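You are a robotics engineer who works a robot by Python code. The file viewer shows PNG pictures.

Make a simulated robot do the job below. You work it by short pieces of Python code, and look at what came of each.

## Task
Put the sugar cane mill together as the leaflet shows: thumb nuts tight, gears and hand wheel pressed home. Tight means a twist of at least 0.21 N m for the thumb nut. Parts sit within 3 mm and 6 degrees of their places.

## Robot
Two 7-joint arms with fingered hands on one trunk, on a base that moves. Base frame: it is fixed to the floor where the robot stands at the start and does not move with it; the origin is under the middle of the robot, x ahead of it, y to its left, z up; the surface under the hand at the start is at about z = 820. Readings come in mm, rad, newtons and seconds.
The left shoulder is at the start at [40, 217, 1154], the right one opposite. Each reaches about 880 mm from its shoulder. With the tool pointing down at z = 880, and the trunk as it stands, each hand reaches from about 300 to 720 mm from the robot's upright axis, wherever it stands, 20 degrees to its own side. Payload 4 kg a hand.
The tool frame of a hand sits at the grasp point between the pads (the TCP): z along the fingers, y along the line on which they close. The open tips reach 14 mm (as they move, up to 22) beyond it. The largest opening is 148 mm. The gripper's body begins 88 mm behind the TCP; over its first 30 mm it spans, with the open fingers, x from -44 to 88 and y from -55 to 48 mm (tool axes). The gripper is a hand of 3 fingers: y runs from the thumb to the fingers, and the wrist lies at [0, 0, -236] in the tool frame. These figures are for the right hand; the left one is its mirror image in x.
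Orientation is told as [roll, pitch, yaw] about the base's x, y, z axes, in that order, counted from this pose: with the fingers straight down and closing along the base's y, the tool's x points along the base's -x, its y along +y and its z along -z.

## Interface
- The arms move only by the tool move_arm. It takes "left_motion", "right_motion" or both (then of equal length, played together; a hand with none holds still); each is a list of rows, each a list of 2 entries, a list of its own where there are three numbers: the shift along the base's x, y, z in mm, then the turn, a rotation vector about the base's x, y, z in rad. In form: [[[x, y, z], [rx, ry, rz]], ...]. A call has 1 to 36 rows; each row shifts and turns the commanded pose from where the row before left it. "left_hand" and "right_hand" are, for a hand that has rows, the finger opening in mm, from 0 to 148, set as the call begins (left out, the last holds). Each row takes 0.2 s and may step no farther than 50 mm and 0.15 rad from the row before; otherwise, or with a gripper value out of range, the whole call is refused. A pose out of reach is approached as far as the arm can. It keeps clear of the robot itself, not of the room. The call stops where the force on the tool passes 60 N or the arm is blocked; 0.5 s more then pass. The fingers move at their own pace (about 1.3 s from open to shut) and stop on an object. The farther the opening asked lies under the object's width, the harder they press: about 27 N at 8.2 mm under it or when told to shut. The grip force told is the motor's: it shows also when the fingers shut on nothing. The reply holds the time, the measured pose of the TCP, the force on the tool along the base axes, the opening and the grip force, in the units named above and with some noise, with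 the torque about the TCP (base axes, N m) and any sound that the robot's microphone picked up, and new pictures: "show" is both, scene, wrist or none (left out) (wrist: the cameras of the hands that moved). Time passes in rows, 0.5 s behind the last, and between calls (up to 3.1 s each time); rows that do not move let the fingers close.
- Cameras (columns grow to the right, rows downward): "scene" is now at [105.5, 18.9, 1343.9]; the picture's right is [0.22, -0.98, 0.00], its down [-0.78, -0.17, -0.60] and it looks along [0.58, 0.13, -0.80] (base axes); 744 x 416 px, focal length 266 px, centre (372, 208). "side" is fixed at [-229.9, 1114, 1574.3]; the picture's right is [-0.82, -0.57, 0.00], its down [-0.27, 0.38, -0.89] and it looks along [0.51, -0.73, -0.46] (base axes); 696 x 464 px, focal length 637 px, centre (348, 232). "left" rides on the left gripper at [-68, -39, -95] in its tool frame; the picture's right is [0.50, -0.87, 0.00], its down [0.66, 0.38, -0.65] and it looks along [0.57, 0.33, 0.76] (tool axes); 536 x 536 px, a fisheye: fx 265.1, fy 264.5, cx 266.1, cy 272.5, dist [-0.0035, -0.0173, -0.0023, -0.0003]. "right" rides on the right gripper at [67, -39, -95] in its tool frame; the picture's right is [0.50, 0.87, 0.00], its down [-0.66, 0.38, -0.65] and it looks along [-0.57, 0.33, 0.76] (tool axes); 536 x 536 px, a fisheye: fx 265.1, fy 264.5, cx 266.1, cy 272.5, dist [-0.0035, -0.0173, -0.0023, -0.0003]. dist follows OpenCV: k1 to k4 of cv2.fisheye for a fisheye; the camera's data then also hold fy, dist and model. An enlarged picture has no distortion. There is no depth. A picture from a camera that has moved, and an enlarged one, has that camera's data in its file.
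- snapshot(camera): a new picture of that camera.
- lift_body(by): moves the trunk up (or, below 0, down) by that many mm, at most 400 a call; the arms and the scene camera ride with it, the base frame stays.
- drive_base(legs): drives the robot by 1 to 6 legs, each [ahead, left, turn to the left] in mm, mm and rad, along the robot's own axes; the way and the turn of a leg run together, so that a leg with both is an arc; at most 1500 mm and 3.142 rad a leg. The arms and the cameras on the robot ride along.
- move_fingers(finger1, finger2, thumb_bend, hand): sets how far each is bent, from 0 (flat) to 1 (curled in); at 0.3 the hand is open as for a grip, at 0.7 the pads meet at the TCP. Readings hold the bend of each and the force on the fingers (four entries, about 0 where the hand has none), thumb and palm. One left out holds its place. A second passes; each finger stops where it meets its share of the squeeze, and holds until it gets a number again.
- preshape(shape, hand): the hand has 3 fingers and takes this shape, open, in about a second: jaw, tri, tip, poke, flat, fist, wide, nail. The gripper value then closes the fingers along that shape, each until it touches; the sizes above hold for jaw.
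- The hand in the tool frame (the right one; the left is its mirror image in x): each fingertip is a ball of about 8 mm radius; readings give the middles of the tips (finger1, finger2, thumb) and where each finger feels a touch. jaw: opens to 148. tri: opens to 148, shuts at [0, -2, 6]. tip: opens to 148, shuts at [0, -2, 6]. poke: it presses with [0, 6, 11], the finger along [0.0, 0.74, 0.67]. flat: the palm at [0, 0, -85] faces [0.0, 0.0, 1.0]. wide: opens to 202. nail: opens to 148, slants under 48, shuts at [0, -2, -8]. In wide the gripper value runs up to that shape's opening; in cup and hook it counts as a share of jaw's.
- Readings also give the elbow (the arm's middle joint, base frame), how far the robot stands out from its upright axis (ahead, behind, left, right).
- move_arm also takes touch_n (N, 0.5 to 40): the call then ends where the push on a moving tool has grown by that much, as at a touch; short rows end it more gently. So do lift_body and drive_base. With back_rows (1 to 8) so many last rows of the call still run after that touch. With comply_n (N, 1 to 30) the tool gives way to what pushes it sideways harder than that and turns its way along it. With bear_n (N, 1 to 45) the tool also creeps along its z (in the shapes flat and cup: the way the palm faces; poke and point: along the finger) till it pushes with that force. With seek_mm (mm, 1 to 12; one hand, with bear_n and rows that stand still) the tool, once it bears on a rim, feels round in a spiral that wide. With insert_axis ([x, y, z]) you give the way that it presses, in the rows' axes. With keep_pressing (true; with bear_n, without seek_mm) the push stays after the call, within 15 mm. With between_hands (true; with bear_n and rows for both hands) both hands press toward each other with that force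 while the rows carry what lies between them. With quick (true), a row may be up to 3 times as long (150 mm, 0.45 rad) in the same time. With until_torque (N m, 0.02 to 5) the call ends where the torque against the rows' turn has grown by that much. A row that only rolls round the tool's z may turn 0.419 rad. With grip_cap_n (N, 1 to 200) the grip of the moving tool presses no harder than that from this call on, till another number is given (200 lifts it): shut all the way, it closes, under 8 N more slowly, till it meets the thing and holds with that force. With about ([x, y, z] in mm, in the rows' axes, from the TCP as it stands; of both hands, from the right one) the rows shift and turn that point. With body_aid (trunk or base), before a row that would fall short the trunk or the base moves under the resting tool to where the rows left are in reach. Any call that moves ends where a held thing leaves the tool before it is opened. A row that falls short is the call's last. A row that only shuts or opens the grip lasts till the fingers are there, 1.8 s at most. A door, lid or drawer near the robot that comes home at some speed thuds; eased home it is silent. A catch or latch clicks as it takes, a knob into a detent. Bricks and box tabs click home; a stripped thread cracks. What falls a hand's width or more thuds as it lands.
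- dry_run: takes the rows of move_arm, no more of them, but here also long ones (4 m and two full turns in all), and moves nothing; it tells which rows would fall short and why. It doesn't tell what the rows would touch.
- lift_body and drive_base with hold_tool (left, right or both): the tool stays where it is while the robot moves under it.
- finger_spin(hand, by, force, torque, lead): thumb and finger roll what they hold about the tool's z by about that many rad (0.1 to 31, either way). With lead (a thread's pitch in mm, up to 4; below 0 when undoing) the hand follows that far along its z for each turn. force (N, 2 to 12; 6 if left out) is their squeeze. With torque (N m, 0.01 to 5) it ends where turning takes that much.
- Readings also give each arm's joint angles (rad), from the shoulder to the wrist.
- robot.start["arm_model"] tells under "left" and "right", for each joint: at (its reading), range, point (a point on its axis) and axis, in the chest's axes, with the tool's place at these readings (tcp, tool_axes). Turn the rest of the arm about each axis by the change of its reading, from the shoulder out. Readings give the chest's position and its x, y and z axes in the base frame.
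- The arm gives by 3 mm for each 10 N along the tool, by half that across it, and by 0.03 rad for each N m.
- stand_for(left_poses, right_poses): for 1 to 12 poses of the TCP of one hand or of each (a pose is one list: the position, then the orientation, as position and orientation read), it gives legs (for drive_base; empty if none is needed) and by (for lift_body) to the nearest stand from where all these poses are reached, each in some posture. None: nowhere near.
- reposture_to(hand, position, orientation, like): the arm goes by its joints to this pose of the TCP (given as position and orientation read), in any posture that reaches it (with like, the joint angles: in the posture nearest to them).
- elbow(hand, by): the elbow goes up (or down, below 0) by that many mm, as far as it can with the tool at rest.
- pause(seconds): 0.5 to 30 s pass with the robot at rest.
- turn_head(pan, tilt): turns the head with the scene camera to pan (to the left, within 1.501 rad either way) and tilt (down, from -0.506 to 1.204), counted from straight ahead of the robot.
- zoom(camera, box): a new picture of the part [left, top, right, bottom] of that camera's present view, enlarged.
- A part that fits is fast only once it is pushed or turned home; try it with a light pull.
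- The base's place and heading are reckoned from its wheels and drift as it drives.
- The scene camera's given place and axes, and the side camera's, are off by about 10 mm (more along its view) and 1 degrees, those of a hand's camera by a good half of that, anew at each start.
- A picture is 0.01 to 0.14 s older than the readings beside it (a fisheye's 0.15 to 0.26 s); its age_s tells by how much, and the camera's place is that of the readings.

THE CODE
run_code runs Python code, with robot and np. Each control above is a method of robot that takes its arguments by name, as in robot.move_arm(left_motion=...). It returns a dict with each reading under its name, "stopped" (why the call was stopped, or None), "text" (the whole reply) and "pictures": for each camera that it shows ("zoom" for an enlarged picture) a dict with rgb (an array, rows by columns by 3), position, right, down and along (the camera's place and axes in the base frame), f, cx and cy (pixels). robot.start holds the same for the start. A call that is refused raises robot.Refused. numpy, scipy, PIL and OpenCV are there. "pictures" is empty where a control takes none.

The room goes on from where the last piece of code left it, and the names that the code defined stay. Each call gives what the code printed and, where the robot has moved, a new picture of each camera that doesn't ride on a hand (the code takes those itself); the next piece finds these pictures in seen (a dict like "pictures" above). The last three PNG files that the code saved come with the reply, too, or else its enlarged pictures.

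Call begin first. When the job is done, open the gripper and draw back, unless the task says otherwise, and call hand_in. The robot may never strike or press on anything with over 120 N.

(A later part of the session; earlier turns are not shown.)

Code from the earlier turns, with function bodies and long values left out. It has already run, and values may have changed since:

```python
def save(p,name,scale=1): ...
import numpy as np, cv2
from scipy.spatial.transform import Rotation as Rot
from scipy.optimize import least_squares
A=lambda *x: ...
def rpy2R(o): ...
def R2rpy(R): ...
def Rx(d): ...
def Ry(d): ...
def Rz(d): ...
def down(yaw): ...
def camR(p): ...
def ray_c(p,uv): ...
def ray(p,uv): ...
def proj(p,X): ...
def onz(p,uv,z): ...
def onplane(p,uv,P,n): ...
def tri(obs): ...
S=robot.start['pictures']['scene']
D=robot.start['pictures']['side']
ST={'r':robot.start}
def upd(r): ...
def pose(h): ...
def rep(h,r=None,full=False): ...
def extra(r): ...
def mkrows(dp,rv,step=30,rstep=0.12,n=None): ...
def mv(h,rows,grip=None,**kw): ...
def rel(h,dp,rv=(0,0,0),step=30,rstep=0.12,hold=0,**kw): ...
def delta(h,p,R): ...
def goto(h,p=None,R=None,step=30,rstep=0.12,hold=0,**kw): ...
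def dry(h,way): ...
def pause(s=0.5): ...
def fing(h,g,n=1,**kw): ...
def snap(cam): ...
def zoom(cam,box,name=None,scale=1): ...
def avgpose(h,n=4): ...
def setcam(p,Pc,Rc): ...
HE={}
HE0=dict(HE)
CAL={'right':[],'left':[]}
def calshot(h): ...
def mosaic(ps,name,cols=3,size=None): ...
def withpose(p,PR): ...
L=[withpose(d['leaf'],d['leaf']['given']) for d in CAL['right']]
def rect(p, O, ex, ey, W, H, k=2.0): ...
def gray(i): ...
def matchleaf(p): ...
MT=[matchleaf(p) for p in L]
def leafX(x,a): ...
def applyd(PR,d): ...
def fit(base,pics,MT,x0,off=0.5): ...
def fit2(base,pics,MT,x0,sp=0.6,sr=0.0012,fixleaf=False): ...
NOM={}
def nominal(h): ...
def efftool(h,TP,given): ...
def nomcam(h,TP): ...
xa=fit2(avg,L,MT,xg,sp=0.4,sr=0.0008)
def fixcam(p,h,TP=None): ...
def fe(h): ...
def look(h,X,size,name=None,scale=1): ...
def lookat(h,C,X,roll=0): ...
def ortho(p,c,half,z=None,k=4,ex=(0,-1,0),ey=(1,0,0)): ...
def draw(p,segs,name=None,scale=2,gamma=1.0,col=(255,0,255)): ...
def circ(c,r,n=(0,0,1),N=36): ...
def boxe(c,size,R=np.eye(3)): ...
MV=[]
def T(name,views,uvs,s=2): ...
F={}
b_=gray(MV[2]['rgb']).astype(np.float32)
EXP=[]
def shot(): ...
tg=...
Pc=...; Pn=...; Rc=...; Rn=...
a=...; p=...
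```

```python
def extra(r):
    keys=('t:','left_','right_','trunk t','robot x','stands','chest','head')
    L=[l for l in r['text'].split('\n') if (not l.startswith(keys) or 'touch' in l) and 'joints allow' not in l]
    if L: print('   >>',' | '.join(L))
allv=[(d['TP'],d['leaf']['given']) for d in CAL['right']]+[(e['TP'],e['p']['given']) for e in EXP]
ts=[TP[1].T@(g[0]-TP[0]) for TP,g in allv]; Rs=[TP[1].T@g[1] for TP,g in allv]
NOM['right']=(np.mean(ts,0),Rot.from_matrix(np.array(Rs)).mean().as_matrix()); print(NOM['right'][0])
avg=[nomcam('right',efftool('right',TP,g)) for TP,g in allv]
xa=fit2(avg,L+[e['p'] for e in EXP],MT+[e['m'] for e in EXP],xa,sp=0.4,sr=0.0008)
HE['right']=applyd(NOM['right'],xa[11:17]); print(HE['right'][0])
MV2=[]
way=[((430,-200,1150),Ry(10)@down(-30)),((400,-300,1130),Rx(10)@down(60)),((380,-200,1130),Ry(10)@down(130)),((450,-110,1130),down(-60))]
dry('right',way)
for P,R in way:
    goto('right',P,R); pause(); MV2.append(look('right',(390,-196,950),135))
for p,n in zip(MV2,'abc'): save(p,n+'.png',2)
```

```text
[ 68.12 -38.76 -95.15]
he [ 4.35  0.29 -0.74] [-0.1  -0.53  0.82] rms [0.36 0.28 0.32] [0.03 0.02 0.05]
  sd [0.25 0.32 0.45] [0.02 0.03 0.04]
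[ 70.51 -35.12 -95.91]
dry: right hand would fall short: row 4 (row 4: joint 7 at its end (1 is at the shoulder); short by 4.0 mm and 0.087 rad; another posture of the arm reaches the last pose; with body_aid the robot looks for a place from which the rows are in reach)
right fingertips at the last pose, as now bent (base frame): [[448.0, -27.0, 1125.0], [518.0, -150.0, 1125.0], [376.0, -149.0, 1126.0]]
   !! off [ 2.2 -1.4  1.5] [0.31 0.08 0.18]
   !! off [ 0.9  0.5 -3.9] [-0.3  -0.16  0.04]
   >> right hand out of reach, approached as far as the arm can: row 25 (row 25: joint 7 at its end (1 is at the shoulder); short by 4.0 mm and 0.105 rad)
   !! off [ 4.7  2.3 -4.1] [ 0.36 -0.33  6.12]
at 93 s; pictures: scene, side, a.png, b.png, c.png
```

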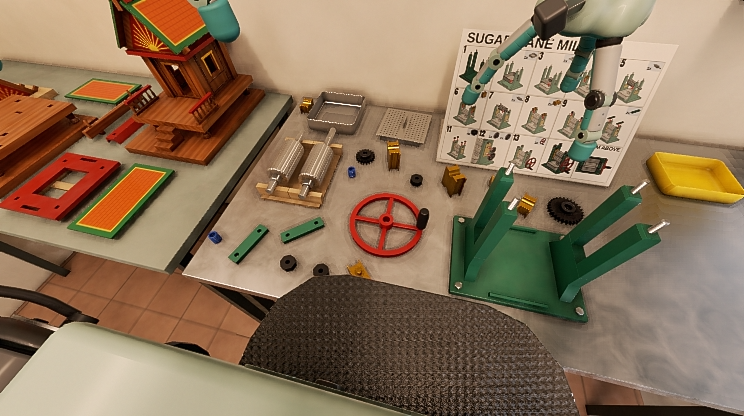

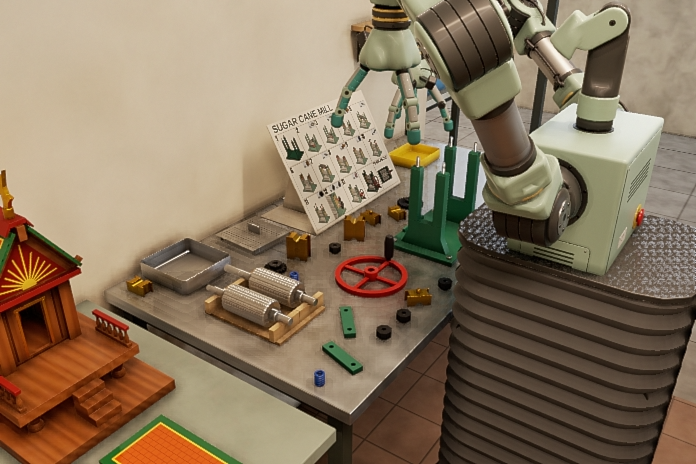

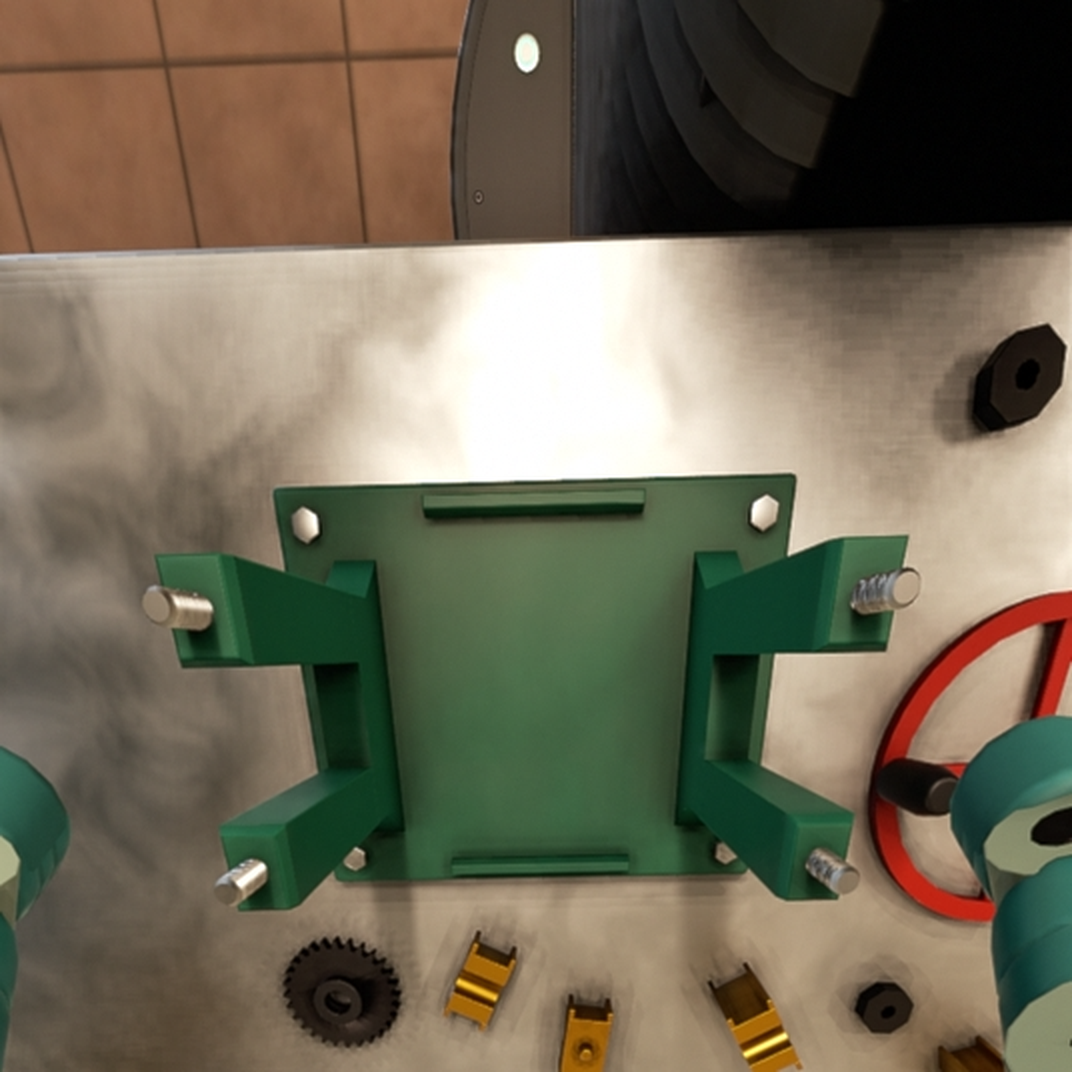

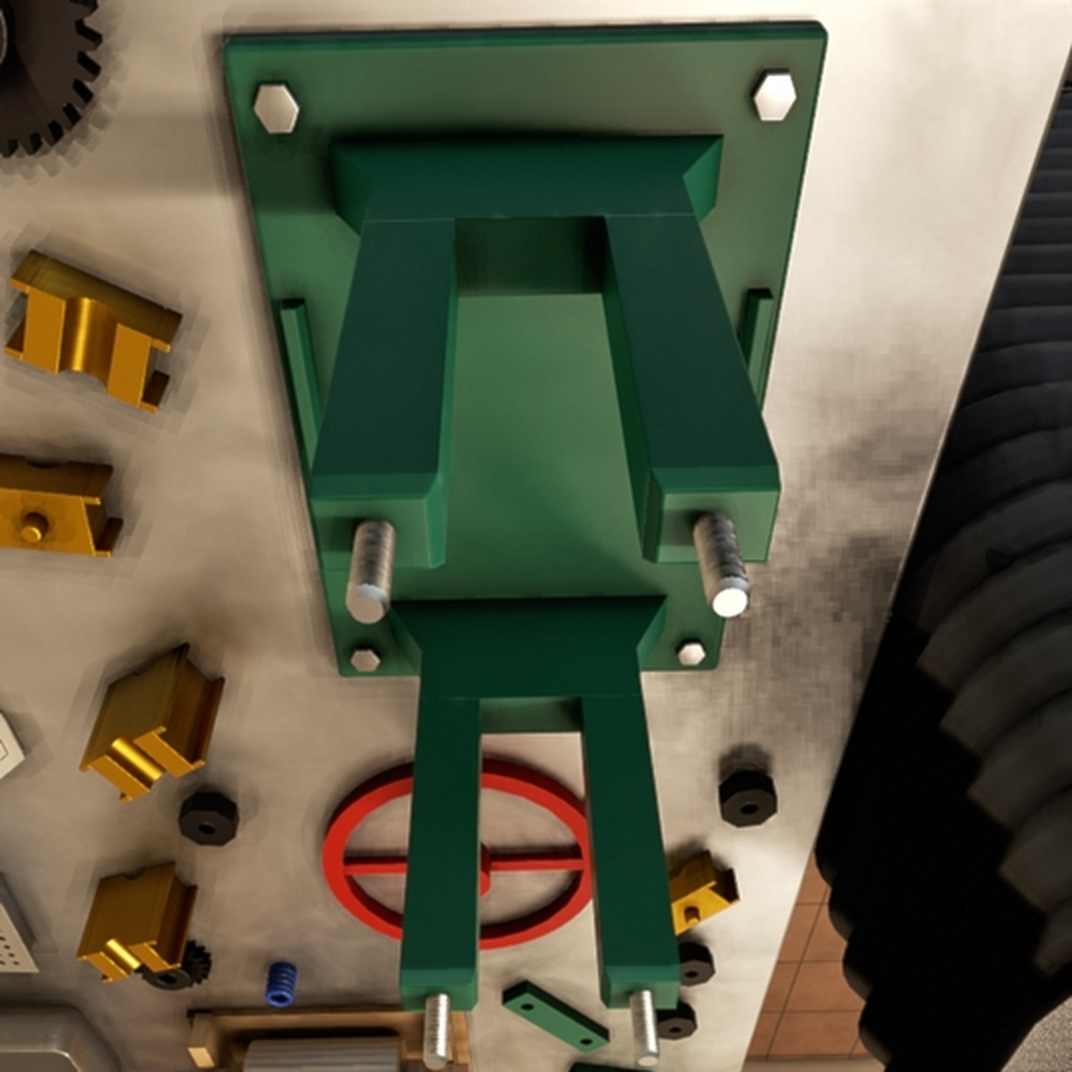

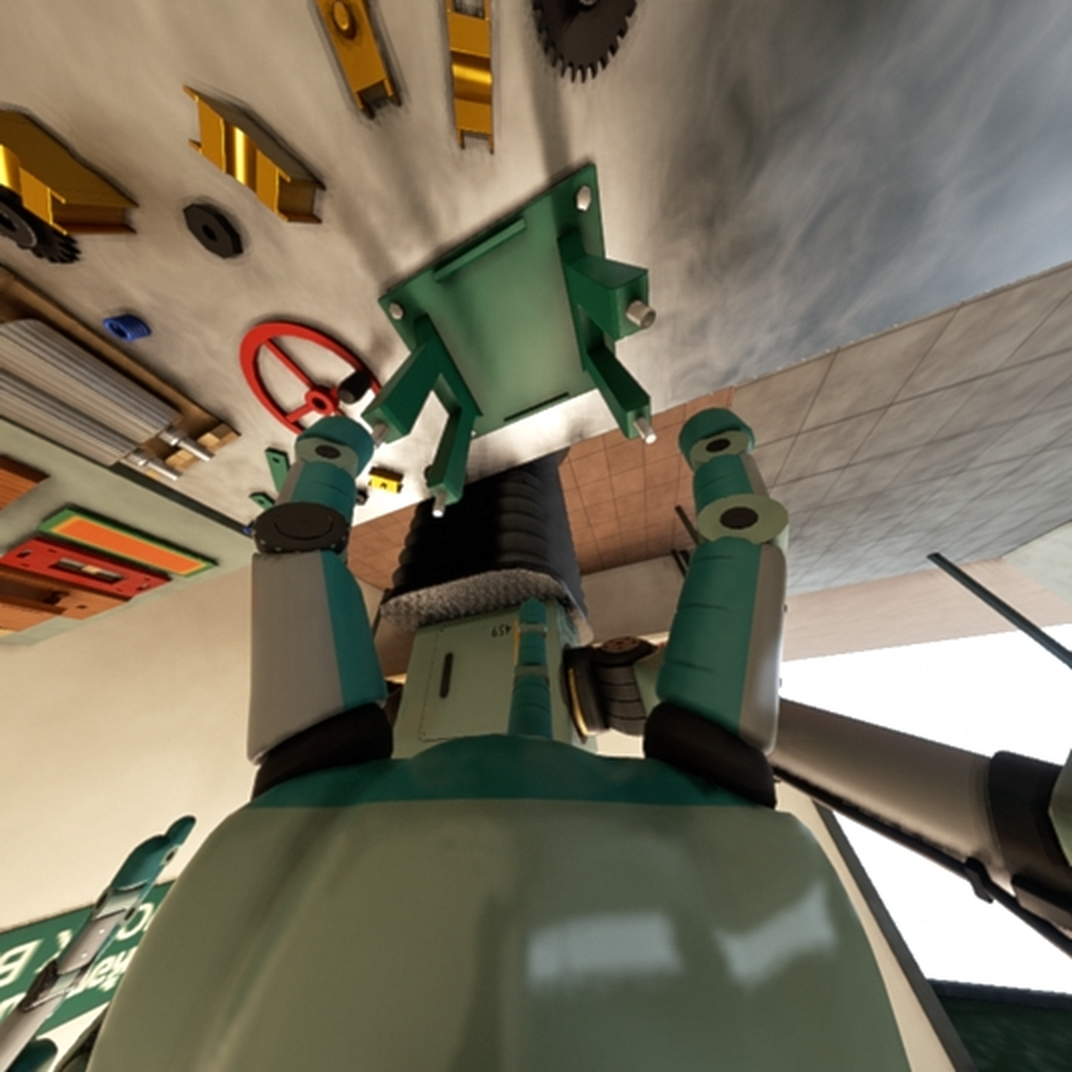

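```python
for n,uvs in {'studRF':[(157,605),(730,600),(650,438)],'studRB':[(229,893),(367,607),(648,317)],'studLF':[(905,587),(647,1060),(437,514)],'studLB':[(847,880),(436,1063),None],
 'boltRF':[(305,524),(774,96),None],'boltRB':[(355,859),(275,109),(583,198)],'boltLF':[(765,512),(692,653),None],'boltLB':[(724,853),(365,660),(396,312)],
 'slotR_if':[(358,662),(602,292),None],'slotR_ib':[(369,768),(457,295),None],'slotR_of':[(313,664),(605,215),None],'slotL_if':[(714,655),(582,698),None],'slotL_ib':[(705,759),(481,699),None],'slotL_of':[(759,654),(581,731),None],
 'postRF_of':[(156,555),(779,488),None],'postLF_of':[(907,536),(680,1004),None],
 'footR_of':[(333,561),(723,135),None],'footR_if':[(375,561),None,None],'footL_if':[(696,552),(666,596),None],
 'baseRF':[(275,490),(827,38),None],'baseLF':[(795,475),(718,668),None],'ribF':[(424,497),(772,291),None],'ribFi':[(425,509),(751,291),None],
 'nut3':[(887,1011),(207,827),(213,225)],'nut4':[(1027,374),(749,801),None]}.items():
    if sum(u is not None for u in uvs)>1: F[n]=T(n,MV2,uvs)
save(MV2[3],'a.png',2)
```

```text
studRF [ 355.96 -280.83 1057.98] [0.14, 0.57, 0.61]
studRB [ 422.13 -280.62 1057.62] [0.21, 0.78, 0.91]
studLF [ 356.02 -111.27 1058.54] [0.3, 0.14, 0.41]
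studLB [ 421.3  -111.58 1058.45] [0.08, 0.08]
boltRF [ 313.93 -301.    838.94] [0.09, 0.09]
boltRB [ 464.23 -300.55  838.47] [0.17, 0.23, 0.11]
boltLF [313.4  -90.86 837.35] [0.29, 0.29]
boltLB [463.62 -93.15 841.22] [0.77, 0.71, 0.58]
slotR_if [ 368.24 -271.27  900.4 ] [0.27, 0.27]
slotR_ib [ 409.45 -271.98  902.08] [0.22, 0.22]
slotR_of [ 368.5  -290.58  900.14] [0.35, 0.35]
slotL_if [ 368.57 -121.27  901.74] [0.41, 0.41]
slotL_ib [ 408.7  -120.9   900.79] [0.33, 0.33]
slotL_of [ 368.4  -102.15  900.29] [0.61, 0.61]
postRF_of [ 344.17 -288.57 1034.69] [0.11, 0.11]
postLF_of [ 343.17 -103.43 1033.55] [1.07, 1.07]
footR_of [ 327.6  -290.91  836.98] [0.04, 0.04]
footL_if [ 327.63 -120.37  834.61] [0.1, 0.1]
baseRF [ 300.46 -313.56  834.76] [0.33, 0.33]
baseLF [299.52 -78.23 833.08] [0.69, 0.69]
ribF [ 304.75 -245.74  837.47] [0.35, 0.35]
ribFi [ 310.29 -245.6   836.39] [1.06, 1.06]
nut3 [564.71  17.74 838.45] [2.58, 2.51, 5.01]
nut4 [268.3   16.49 830.53] [0.06, 0.06]
at 93 s; pictures: a.png
```

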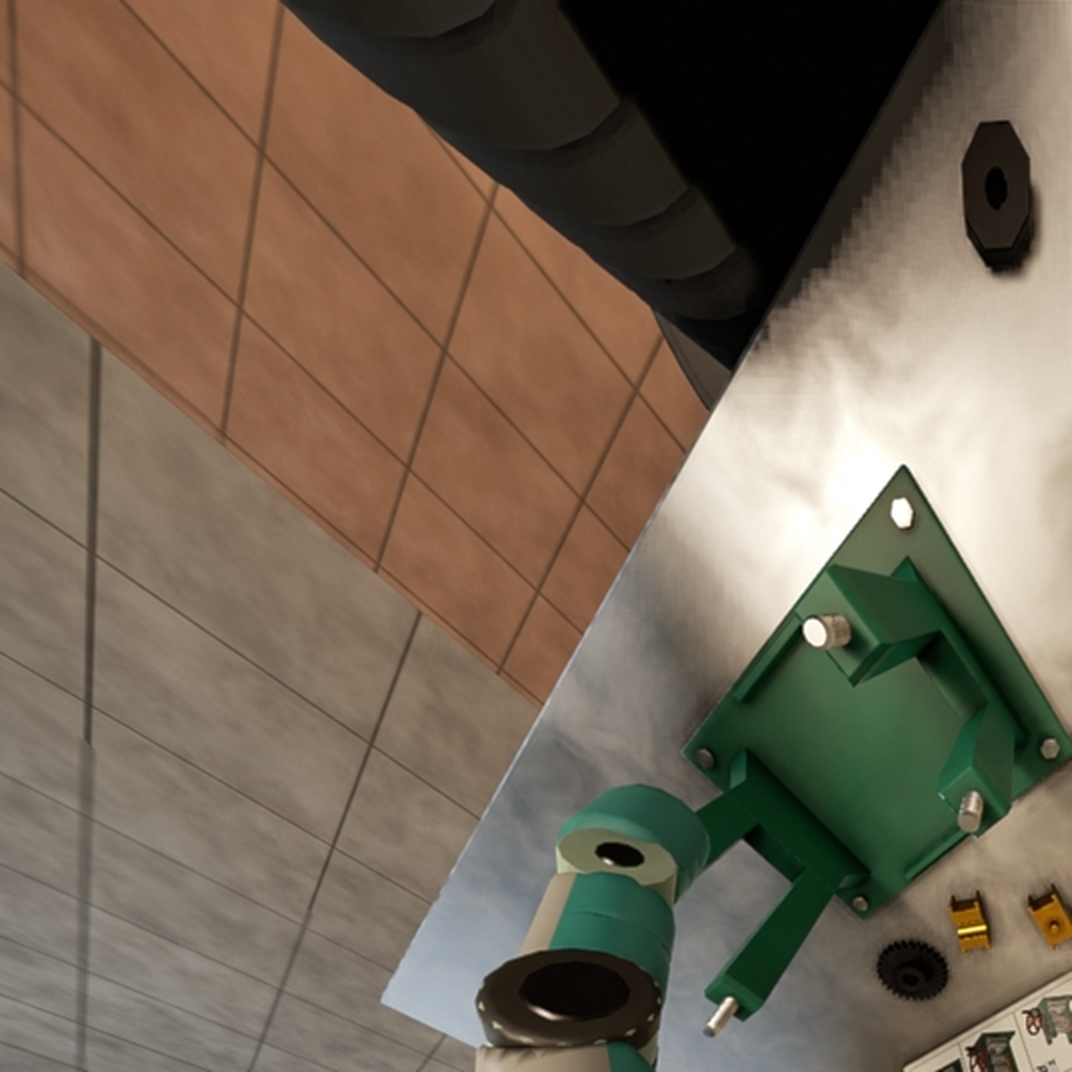

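```python
MC=A(388.8,-196.0,0)
goto('right',(400,-300,1170),down(0)); goto('right',(350,-480,1170),down(0)); rep('right',full=True)
r=rel('left',(0,0,0),(0,0,0.05)); print([l for l in r['text'].split('\n') if 'allow' in l]); rep('left',full=True)
print(dry('left',[((450,150,1200),down(0)),((450,150,1200),down(90)),((450,150,1200),down(180)),((500,0,1200),down(180))])['text'][:0])
print(dry('left',[((450,150,1200),down(0)),((450,150,1200),down(-90)),((450,150,1200),down(-180)),((500,0,1200),down(-180))])['text'][:0])
for nm,P,R in [('tray down',(750,310,850),down(180)),('tray far',(800,310,850),down(180)),('tray t30',(750,310,850),Ry(-30)@down(180)),('blk down',(840,430,835),down(180)),('blk t30',(840,430,835),Ry(-30)@down(180)),('blk t45',(840,430,835),Ry(-45)@down(180)),('sieve',(790,90,850),down(180))]:
    try:
        r=robot.stand_for(left_poses=[list(map(float,P))+list(map(float,R2rpy(R)))]); print(nm,r['text'])
    except Exception as e: print(nm,e)
for uv in [(182,274),(270,298),(305,97),(430,113),(744,140),(600,378)]: print(onz(S,uv,820))
```

```text
>> right hand out of reach, approached as far as the arm can: row 1 (row 1: joint 7 at its end (1 is at the shoulder); short by 17.0 mm and 0.122 rad)
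   !! off [ -46.9 -186.1   38.3] [-0.08 -0.24 66.12]
   >> right hand out of reach, approached as far as the arm can: row 1 (row 1: joint 7 at its end (1 is at the shoulder); short by 27.0 mm and 0.087 rad)
   !! off [ -95.5 -362.1   34.6] [-0.05  0.03 66.18]
right pos [445.5, -117.9, 1135.4] rpy [  0.1   0.  -66.2] F [0.0, 0.5, 0.3] T [0.0, 0.01, 0.03] gap 147.9 grip 0.1 stop: None
   tips [[70.6, 41.7, 6.5], [-71.2, 40.9, 6.3], [-0.2, -81.6, 6.6]] ff [0.1, 0.0, 0.0, 0.0, 0.0, 0.0] bend [0.3, 0.3, 0.3] q [2.232, 0.494, -1.815, 1.733, -1.609, 1.909, -3.005] elb [308.4, -363.2, 1353.6]
["left joints allow a turn about the tool's z of: [1.571, -4.363]"]
left pos [285.2, 253.2, 1262.1] rpy [-0.2  0.2  2.9] F [1.1, -0.1, -0.1] T [-0.01, 0.02, 0.0] gap 147.8 grip 0.0 stop: None
   tips [[-70.3, 41.1, 5.7], [72.0, 40.9, 6.2], [-0.1, -81.8, 5.9]] ff [0.1, 0.0, 0.1, 0.0, 0.0, 0.0] bend [0.3, 0.3, 0.3] q [-0.061, 2.435, 0.754, 1.927, -1.241, 2.068, -1.417] elb [81.6, 439.4, 1442.8]
dry: left hand would fall short: row 1, 2, 3, 4 (row 1: joint 2 at its end (1 is at the shoulder); short by 22.0 mm and 0.052 rad; another posture of the arm reaches the last pose; with body_aid the robot looks for a place from which the rows are in reach)
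left fingertips at the last pose, as now bent (base frame): [[429.0, -41.0, 1195.0], [571.0, -41.0, 1194.0], [500.0, 82.0, 1194.0]]

dry: left hand would fall short: row 1, 2, 3, 4 (row 1: joint 2 at its end (1 is at the shoulder); short by 22.0 mm and 0.052 rad; another posture of the arm reaches the last pose; with body_aid the robot looks for a place from which the rows are in reach)
left fingertips at the last pose, as now bent (base frame): [[429.0, -41.0, 1195.0], [571.0, -41.0, 1194.0], [500.0, 82.0, 1194.0]]

tray down legs: [[0.0, 150.0, 0.0], [0.0, 0.0, -1.047]]
by: -100.0
tray far legs: [[0.0, 150.0, 0.0], [0.0, 0.0, -1.047]]
by: -100.0
tray t30 legs: [[75.0, 75.0, 0.0]]
by: -200.0
blk down legs: None
by: None
blk t30 legs: [[0.0, 225.0, 0.0], [0.0, 0.0, -1.047]]
by: -100.0
blk t45 legs: [[0.0, 150.0, 0.0], [0.0, 0.0, -1.047]]
by: -100.0
sieve legs: [[0.0, 0.0, -1.047]]
by: -100.0
[234.78 450.41 820.  ]
[228.36 250.82 820.  ]
[914.68 442.24 820.  ]
[913.94  -0.07 820.  ]
[ 980.4  -940.26  820.  ]
[ 224.36 -342.9   820.  ]
at 96 s; pictures: scene, side
```

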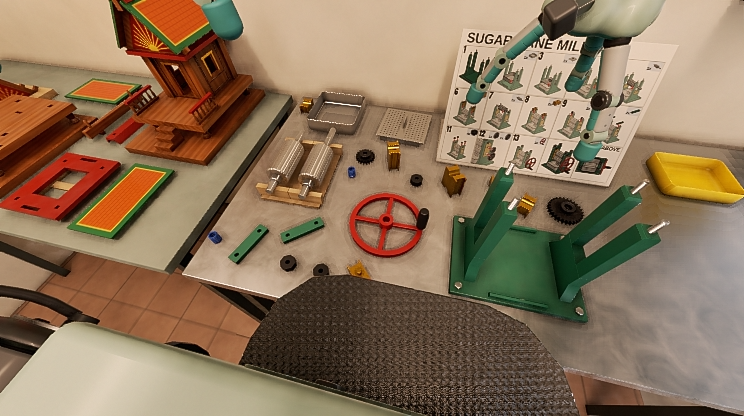

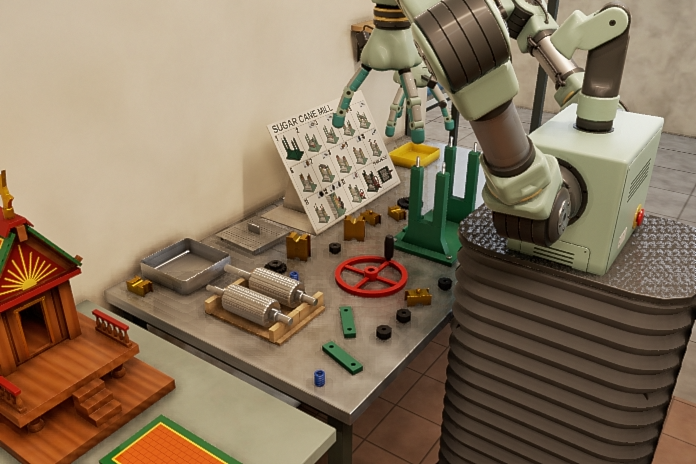

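```python
lib5=r'''
AM=robot.start['arm_model']
def chest():
    r=ST['r']; return A(r['chest position']),A(r['chest axes']).T
def fk(h,q,ch=None):
    m=AM[h]; C,Rc=ch or chest(); R=np.eye(3); t=np.zeros(3); pts=[]; axs=[]
    for i in range(7):
        a=A(m['axis'][i]); a/=np.linalg.norm(a); p=A(m['point'][i]); pts.append(C+Rc@(R@p+t)); axs.append(Rc@R@a)
        Ri=Rot.from_rotvec(a*(q[i]-m['at'][i])).as_matrix()
        t=R@(p-Ri@p)+t; R=R@Ri
    return C+Rc@(R@A(m['tcp'])+t), Rc@R@A(m['tool_axes']).T, np.array(pts), np.array(axs)
def ik(h,P,R,q0,ch=None,it=60):
    rg=A(AM[h]['range']); q=A(q0).copy()
    for k in range(it):
        p,Rr,pts,ax=fk(h,q,ch); e=np.r_[(A(P)-p)/300,Rot.from_matrix(R@Rr.T).as_rotvec()]
        if np.linalg.norm(e)<1e-3: break
        J=np.vstack([np.cross(ax,p-pts).T/300,ax.T])
        dq=J.T@np.linalg.solve(J@J.T+1e-3*np.eye(6),e); dq*=min(1,0.4/np.abs(dq).max())
        q=np.clip(q+dq,rg[:,0]+0.02,rg[:,1]-0.02)
    return q,np.linalg.norm(e)
def iks(h,P,R,n=40,ch=None,show=6,seed=0):
    rg=A(AM[h]['range']); rs=np.random.RandomState(seed); out=[]
    for i in range(n):
        q,e=ik(h,P,R,rs.uniform(rg[:,0],rg[:,1]),ch)
        if e<3e-3: out.append((np.minimum(q-rg[:,0],rg[:,1]-q).min(),q))
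    out.sort(key=lambda x:-x[0])
    for m,q in out[:show]: print('  margin %.2f'%m,q,'elbow',fk(h,q,ch)[2][3].round(0))
    return [q for m,q in out]
def qnow(h): return A(ST['r'][h+'_joint angles'])
def repost(h,P,R,like=None):
    kw={} if like is None else {'like':[float(x) for x in like]}
    r=upd(robot.reposture_to(hand=h,position=[float(x) for x in P],orientation=[float(x) for x in R2rpy(R)],**kw)); extra(r); return r
def spinz(h,deg,dp=(0,0,0)):
    return mv(h,mkrows(A(dp),A(0,0,np.radians(deg)),30,0.14))
'''
open('lib5.py','w').write(lib5); exec(lib5)
for h in('left','right'): print(fk(h,qnow(h))[0],pose(h)[0])
spinz('right',-294,(0,0,30)); rep('right')
goto('right',(400,-300,1170),down(0)); goto('right',(350,-480,1170),down(0)); rep('right',full=True)
qs=iks('left',(400,250,1200),down(180),show=12)
```

```text
[ 279.87  251.49 1263.79] [ 285.2  253.2 1262.1]
[ 441.1  -118.06 1136.54] [ 445.5 -117.7 1135.5]
right pos [447.6, -118.5, 1160.6] rpy [ 0.1  0.4 -0.5] F [-0.4, -0.2, -0.5] T [0.0, 0.0, -0.02] gap 147.9 grip 0.2 stop: None
   !! off [ 2.  -1.9  2.6] [ 0.06  0.   -0.11]
   !! off [ 0.3  2.7 -3.5] [-0.29  0.29  0.29]
right pos [349.7, -482.7, 1173.5] rpy [ 0.3 -0.3 -0.3] F [0.1, 0.8, 0.9] T [-0.01, 0.0, 0.03] gap 147.9 grip 0.1 stop: None
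   tips [[70.6, 41.7, 6.5], [-71.2, 40.9, 6.3], [-0.2, -81.6, 6.6]] ff [0.0, 0.0, 0.0, 0.0, 0.1, 0.0] bend [0.3, 0.3, 0.3] q [2.829, 1.216, -2.325, 1.669, -2.227, 2.618, 0.883] elb [106.5, -551.7, 1286.7]
  margin 0.53 [ 2.36  0.81 -1.76  1.77 -1.82  2.33  1.7 ] elbow [ 236.  457. 1344.]
  margin 0.23 [ 2.16  0.81 -1.47  1.77 -2.11  2.63  1.58] elbow [ 264.  459. 1309.]
  margin 0.15 [-1.    2.33  1.71  1.77 -2.16  2.67  1.55] elbow [ 267.  458. 1305.]
  margin 0.04 [-0.37  2.52  0.7   1.77 -1.27  1.81  1.69] elbow [ 171.  411. 1433.]
  margin 0.02 [ 2.83 -0.38  2.55  1.77 -2.17 -1.6  -1.74] elbow [ 170.   96. 1474.]
  margin 0.02 [-0.34  2.55  0.65  1.77 -1.22  1.77  1.67] elbow [ 167.  404. 1440.]
  margin 0.02 [ 2.83 -0.38  2.55  1.77  0.02  1.6   0.45] elbow [ 170.   96. 1474.]
  margin 0.02 [-0.34  2.55  0.65  1.77 -1.22  1.77  1.67] elbow [ 167.  404. 1440.]
at 109 s; pictures: scene, side
```

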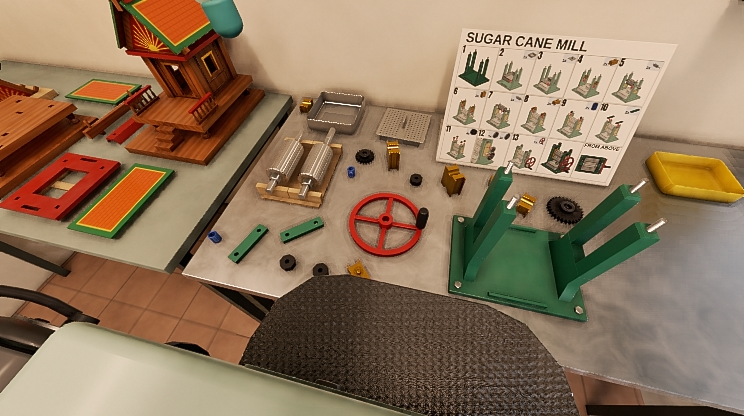

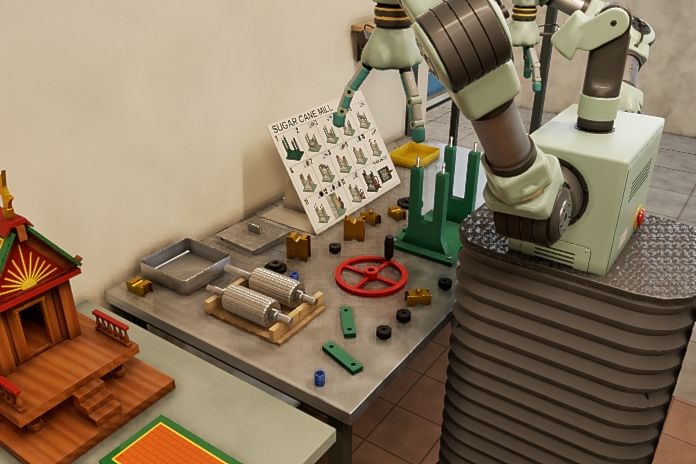

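```python
try:
    r=repost('left',(400,230,1230),down(180),like=qs[0]); rep('left',full=True)
except Exception as e: print(e)
```

```text
it found no way there; nothing moved
at 109 s; pictures: scene, side
```

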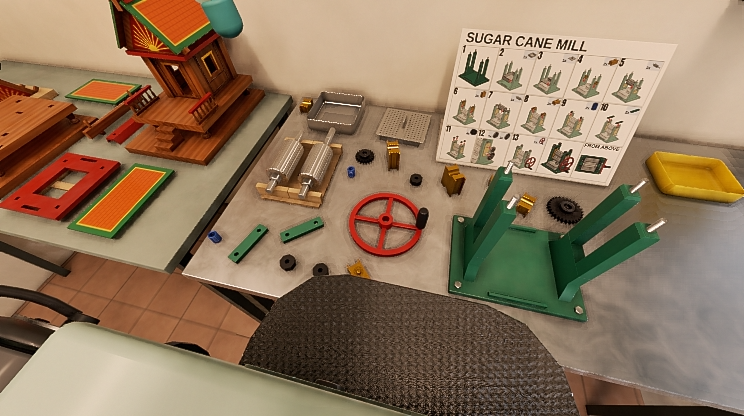

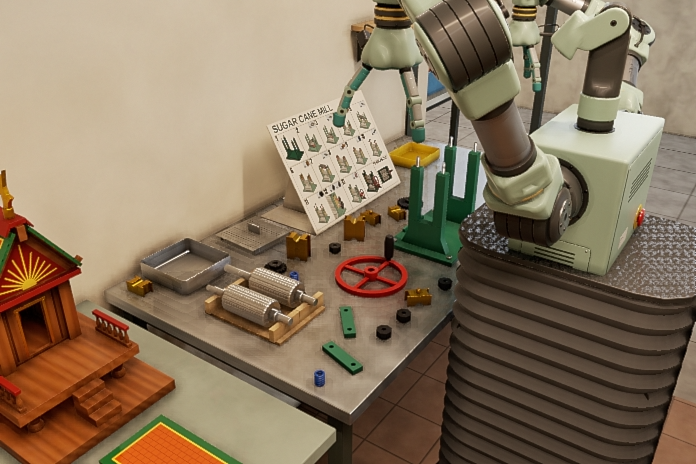

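```python
q0=qnow('left'); q1=A(2.36,0.81,-1.76,1.77,-1.82,2.33,-1.4)
for t in np.linspace(0,1,9):
    q=q0+(q1-q0)*t; P,R,pts,_=fk('left',q); print(round(t,2),P.round(0),R[:,2],'elb',pts[3].round(0),'wr',pts[5].round(0))
# house extents from scene + side
print(T('house roof',[S,D],[(178,52),(78,268)],1))
for uv in [(207,165),(265,92),(130,150)]: print(onz(S,uv,820))
```

```text
0.0 [ 281.  250. 1264.] [-0.  0. -1.] elb [  79.  435. 1444.] wr [ 281.  250. 1500.]
0.12 [ 264.  335. 1268.] [ 0.12 -0.16 -0.98] elb [  10.  494. 1389.] wr [ 237.  374. 1499.]
0.25 [ 254.  393. 1239.] [ 0.19 -0.34 -0.92] elb [ -21.  540. 1311.] wr [ 209.  474. 1456.]
0.38 [ 266.  413. 1196.] [ 0.2  -0.51 -0.84] elb [  -7.  569. 1234.] wr [ 220.  532. 1394.]
0.5 [ 299.  396. 1161.] [ 0.13 -0.61 -0.78] elb [  46.  580. 1180.] wr [ 268.  540. 1345.]
0.62 [ 337.  354. 1146.] [ 0.02 -0.62 -0.78] elb [ 118.  572. 1165.] wr [ 332.  501. 1330.]
0.75 [ 369.  304. 1150.] [-0.06 -0.52 -0.85] elb [ 186.  548. 1194.] wr [ 384.  427. 1351.]
0.88 [ 389.  265. 1168.] [-0.08 -0.3  -0.95] elb [ 231.  508. 1260.] wr [ 407.  336. 1392.]
1.0 [ 400.  251. 1199.] [ 0. -0. -1.] elb [ 236.  458. 1344.] wr [ 400.  251. 1435.]
house roof [ 666.25  624.21 1042.04] [13.15, 13.15]
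[ 666.25  624.21 1042.04]
[532.46 584.5  820.  ]
[914.2  595.78 820.  ]
[539.41 840.34 820.  ]
at 109 s; pictures: none, as the robot has not moved
```

```python
for t in (0.25,0.5,0.75,1.0):
    q=q0+(q1-q0)*t; P,R,pts,_=fk('left',q)
    try:
        r=repost('left',P,R,like=q); rep('left',full=True)
    except Exception as e: print(t,e); break
```

```text
left pos [254.9, 392.0, 1240.1] rpy [-23.   -1.5  25.3] F [0.7, 0.1, 0.3] T [0.04, -0.01, 0.02] gap 147.8 grip 0.1 stop: None
   tips [[-70.3, 41.1, 5.7], [72.0, 40.9, 6.2], [-0.1, -81.8, 5.9]] ff [0.0, 0.0, 0.0, 0.1, 0.0, 0.1] bend [0.3, 0.3, 0.3] q [0.548, 2.026, 0.136, 1.892, -1.391, 2.149, -1.405] elb [-20.8, 543.7, 1311.1]
left pos [297.8, 397.3, 1161.9] rpy [-38.2   6.6  20.3] F [-0.6, -0.6, 0.8] T [-0.01, -0.01, -0.03] gap 147.8 grip 0.1 stop: None
   tips [[-70.3, 41.1, 5.7], [72.0, 40.9, 6.2], [-0.1, -81.8, 5.9]] ff [0.0, 0.0, 0.0, 0.1, 0.0, 0.0] bend [0.3, 0.3, 0.3] q [1.117, 1.635, -0.461, 1.857, -1.52, 2.203, -1.4] elb [42.5, 579.7, 1182.4]
left pos [370.2, 305.8, 1148.8] rpy [-30.9   7.1   4.6] F [-0.1, -0.3, -0.3] T [-0.03, 0.01, 0.02] gap 147.8 grip 0.1 stop: None
   tips [[-70.3, 41.1, 5.7], [72.0, 40.9, 6.2], [-0.1, -81.8, 5.9]] ff [0.0, 0.1, 0.0, 0.1, 0.1, 0.0] bend [0.3, 0.3, 0.3] q [1.747, 1.218, -1.108, 1.817, -1.679, 2.276, -1.398] elb [188.7, 549.4, 1193.5]
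left pos [400.4, 251.7, 1199.4] rpy [-0.1 -0.1  2.2] F [0.6, 0.8, 0.0] T [0.03, -0.02, 0.01] gap 147.8 grip 0.0 stop: None
   tips [[-70.3, 41.1, 5.7], [72.0, 40.9, 6.2], [-0.1, -81.8, 5.9]] ff [0.0, 0.0, 0.0, 0.0, 0.0, 0.0] bend [0.3, 0.3, 0.3] q [2.349, 0.815, -1.733, 1.784, -1.833, 2.346, -1.393] elb [238.3, 463.3, 1342.0]
at 117 s; pictures: scene, side
```

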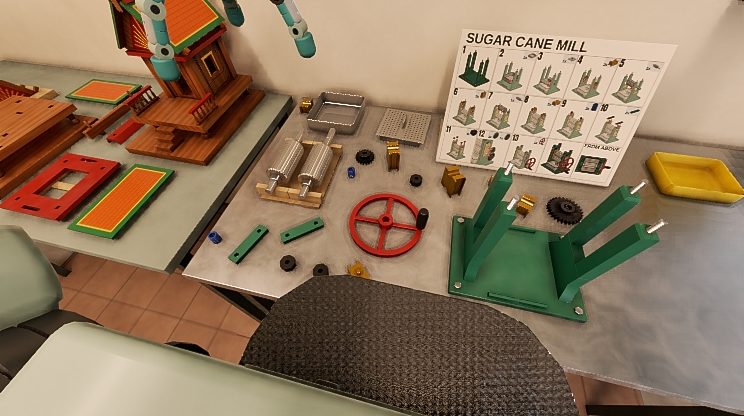

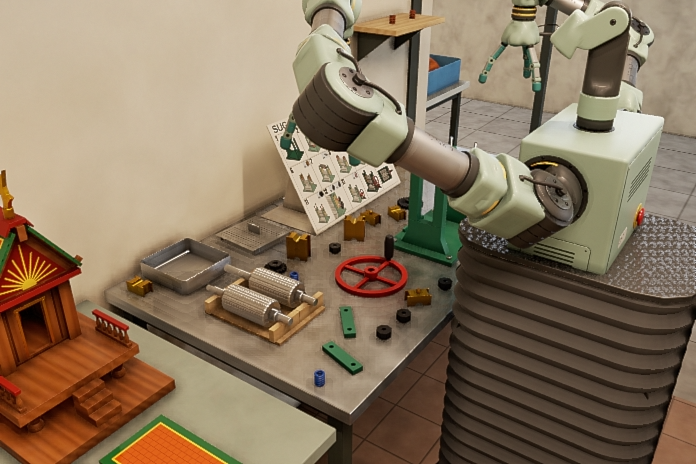

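```python
spinz('left',178); rep('left')
HE['left']=HE0['left']; LV=[]
way=[((480,50,1180),down(170)),((500,-60,1150),down(190)),((520,30,1130),down(135)),((530,-20,1150),down(100)),((500,-80,1150),down(150)),((480,-150,1170),down(210)),((480,-170,1170),down(240)),((480,-120,1140),Ry(-40)@down(210)),((500,-60,1130),Ry(-30)@Rx(-25)@down(190)),((520,-100,1140),Ry(-30)@Rx(-20)@down(150)),((520,-140,1140),Ry(-15)@Rx(15)@down(215)),((480,0,1180),down(180))]
d=dry('left',way)
if 'every row' in d['text']:
  for P,R in way:
    goto('left',P,R); pause(); TP=pose('left'); p=look('left',(720,-230,950),190); LV.append(dict(TP=TP,p=p))
  mosaic([e['p'] for e in LV],'a.png',4,380)
```

```text
left pos [400.6, 251.4, 1199.7] rpy [  -0.3   -0.5 -179.7] F [0.5, 0.1, 0.5] T [-0.01, -0.04, -0.01] gap 147.8 grip 0.1 stop: None
dry: left hand would fall short: row 7 (row 7: the arm would meet the robot's body; short by 6.0 mm and 0.157 rad; another posture of the arm reaches the last pose; with body_aid the robot looks for a place from which the rows are in reach)
left fingertips at the last pose, as now bent (base frame): [[410.0, -40.0, 1173.0], [552.0, -41.0, 1174.0], [481.0, 82.0, 1173.0]]
at 122 s; pictures: scene, side
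```

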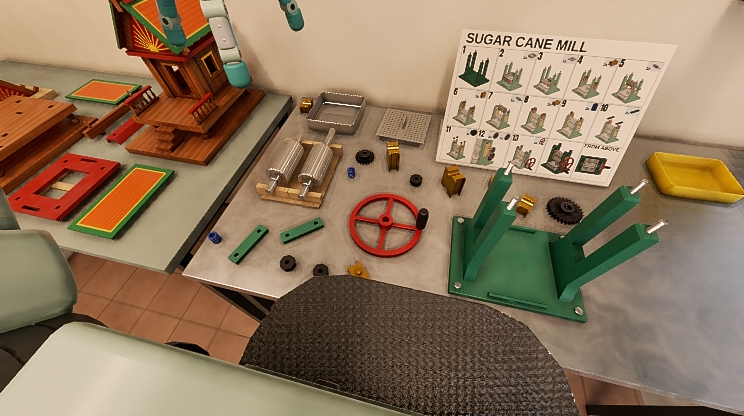

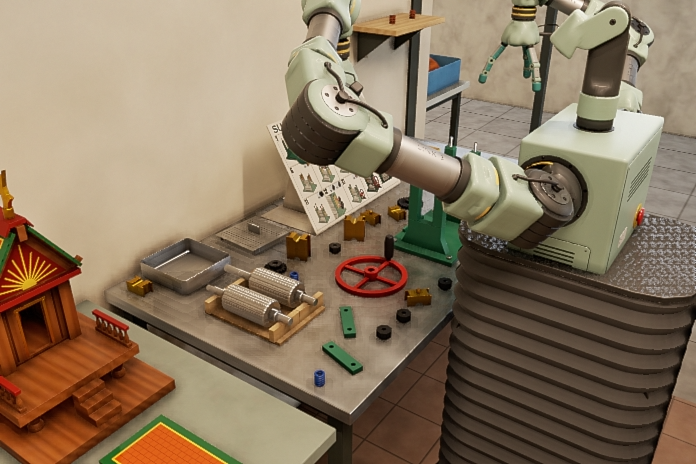

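```python
del way[6]
d=dry('left',way)
if 'every row' in d['text']:
  for P,R in way:
    goto('left',P,R); pause(); TP=pose('left'); p=look('left',(720,-230,950),190); LV.append(dict(TP=TP,p=p))
  mosaic([e['p'] for e in LV],'a.png',4,380)
  allv=[(e['TP'],e['p']['given']) for e in LV]
  ts=[TP[1].T@(g[0]-TP[0]) for TP,g in allv]; Rs=[TP[1].T@g[1] for TP,g in allv]
  NOM['left']=(np.mean(ts,0),Rot.from_matrix(np.array(Rs)).mean().as_matrix()); print(NOM['left'][0])
  ML=[matchleaf(e['p']) for e in LV]; print([len(m[0]) for m in ML])
  avgl=[nomcam('left',efftool('left',TP,g)) for TP,g in allv]
  xl=fit2(avgl,[e['p'] for e in LV],ML,xa,sp=0.4,sr=0.0008,fixleaf=True)
  xl2=fit2(avgl,[e['p'] for e in LV],ML,xa,sp=0.4,sr=0.0008)
  a=A([[0,0],[800,0],[0,580],[800,580]]); print(leafX(xa,a),leafX(xl2,a))
```

```text
dry: every row is in reach
left fingertips at the last pose, as now bent (base frame): [[410.0, -40.0, 1173.0], [552.0, -41.0, 1174.0], [481.0, 82.0, 1173.0]]
   !! off [-3.4 -2.3 -0.5] [0.16 0.09 0.08]
   !! off [-0.7 -0.4 -4.3] [-0.48  0.25 -0.29]
   >> left hand out of reach, approached as far as the arm can: row 11 (row 11: joint 2 at its end (1 is at the shoulder); short by 2.0 mm and 0.052 rad)
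   !! off [-0.3 -1.4 -1.1] [-0.04  0.65  2.99]
[-67.53 -39.16 -94.44]
[800, 904, 630, 127, 742, 917, 818, 824, 667, 652, 836]
he [-2.02 -0.87  0.46] [-0.33  0.2   0.41] rms [0.38 0.4  0.32] [0.02 0.02 0.03]
  sd [0.14 0.15 0.13] [0.02 0.02 0.02]
he [-1.89 -0.5   0.16] [-0.31  0.18  0.4 ] rms [0.37 0.39 0.33] [0.02 0.02 0.03]
  sd [0.3  0.43 0.51] [0.03 0.04 0.05]
[[ 801.67  -19.58 1084.53]
 [ 802.97 -422.85 1086.77]
 [ 656.23  -21.08  832.46]
 [ 655.94 -425.01  831.96]] [[ 802.08  -19.66 1084.65]
 [ 803.3  -423.29 1086.99]
 [ 656.34  -21.14  832.39]
 [ 655.97 -425.54  831.98]]
at 150 s; pictures: scene, side, a.png
```

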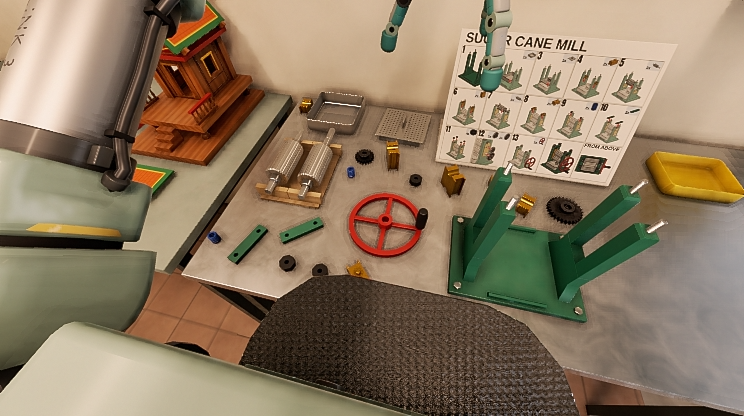

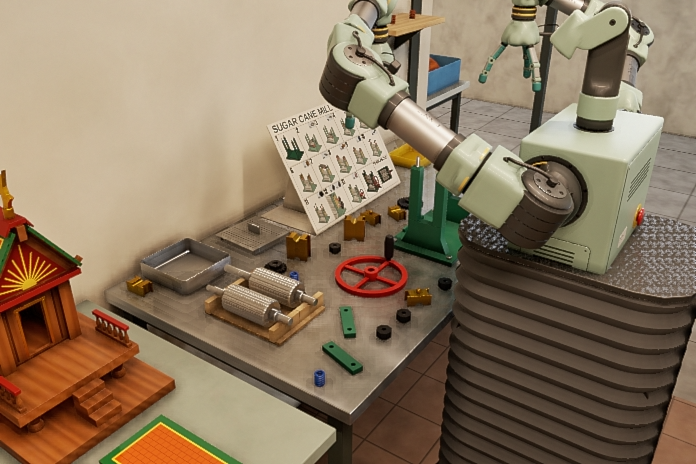

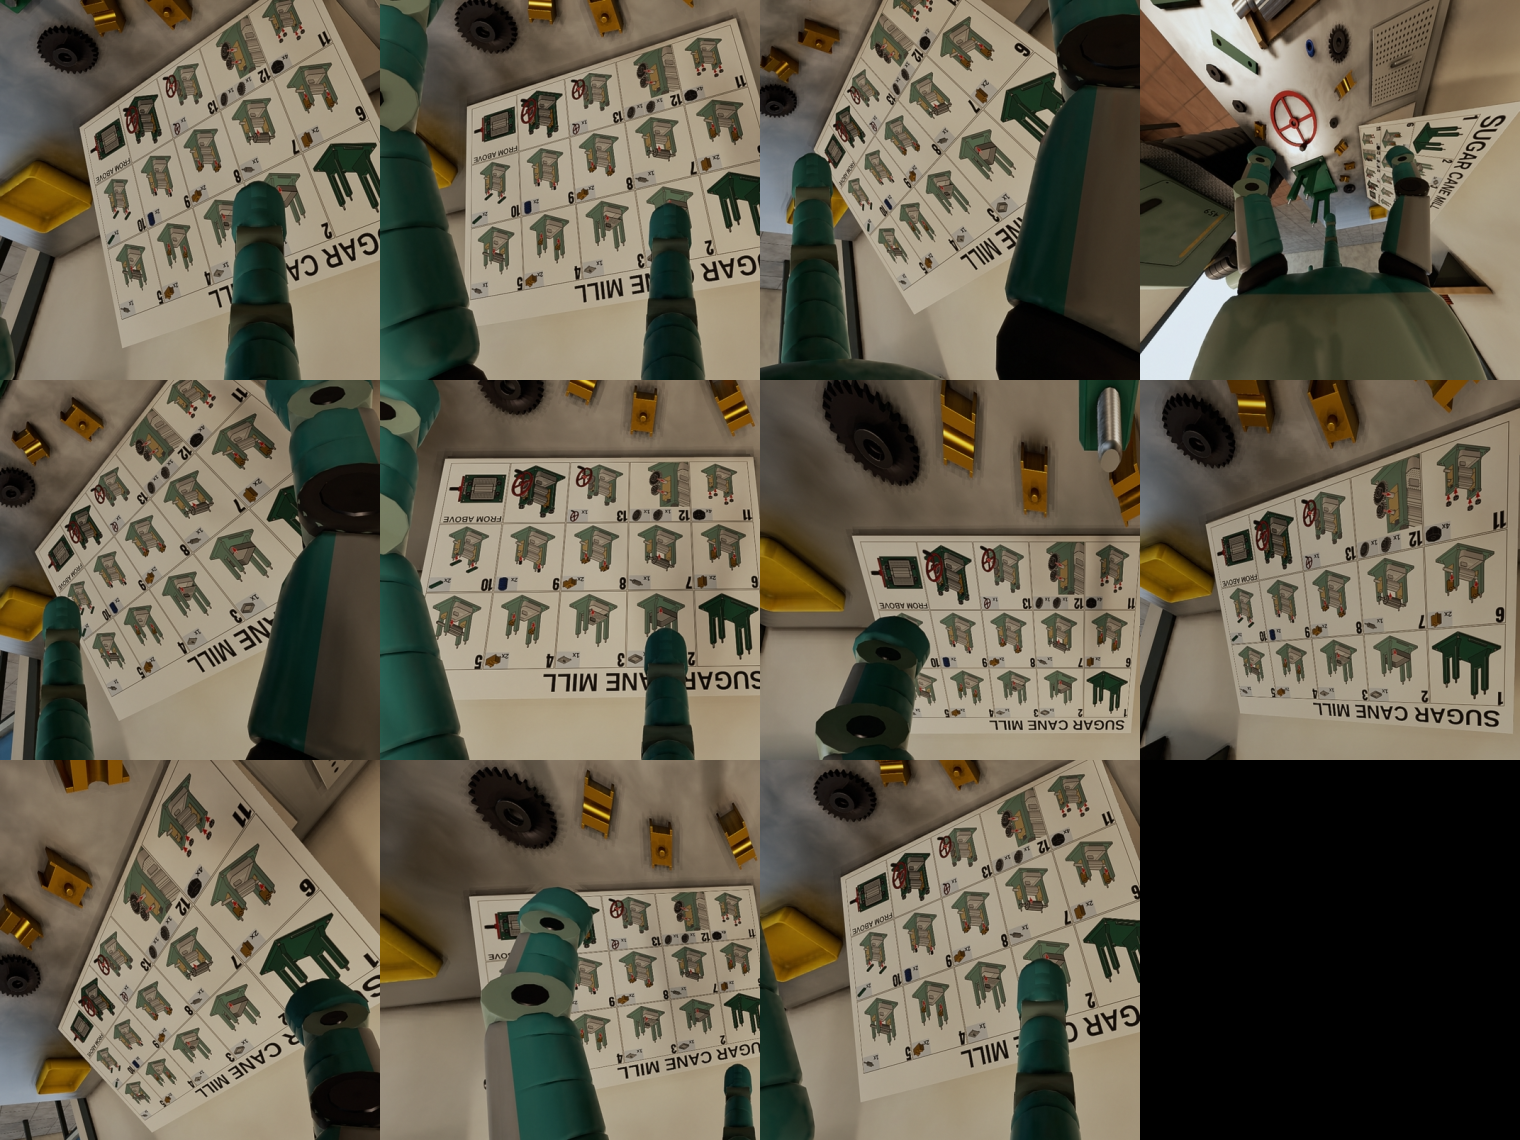

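```python
HE['left']=applyd(NOM['left'],xl[11:17]); print(HE['left'][0])
def pnp_leaf(p,extra_pts=()):
    a,uv=matchleaf(p); PRc=(A(p['position']),camR(p))
    def res(d):
        PR=applyd(PRc,d); o=[(proj(withpose(p,PR),leafX(xa,a))-uv-0.5).ravel()]
        for q,X,w in extra_pts: o.append(5*(proj(withpose(q,PR),X)-w).ravel())
        return np.concatenate(o)
    s=least_squares(res,np.zeros(6),x_scale='jac'); print('pnp',len(a),np.sqrt((s.fun**2).mean()).round(2),s.x[:3],np.degrees(s.x[3:])); return s.x
PV={}
way=[((560,280,1060),Ry(-10)@down(210)),((640,330,1060),Ry(-20)@down(210)),((620,150,1060),Ry(-20)@down(235))]
d=dry('left',way)
for i,(P,R) in enumerate(way):
    goto('left',P,R); pause(); PV[i]=dict(tray=look('left',(800,300,840),130),sieve=look('left',(790,85,835),100),roll=look('left',(550,315,850),130),blk=look('left',(830,415,835),60),fe=fe('left'))
for i in range(3): mosaic([PV[i][k] for k in('tray','sieve','roll','blk')],'abc'[i]+'.png',2,700)
sc=zoom('scene',[430,20,690,200]); DS=pnp_leaf(sc)
```

```text
[-68.85 -37.59 -93.52]
dry: every row is in reach
left fingertips at the last pose, as now bent (base frame): [[617.0, 68.0, 1052.0], [694.0, 185.0, 1080.0], [561.0, 197.0, 1031.0]]
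pnp 563 0.17 [-2.03  7.74 10.54] [-0.59 -1.01 -0.06]
at 158 s; pictures: scene, side, a.png, b.png, c.png
```

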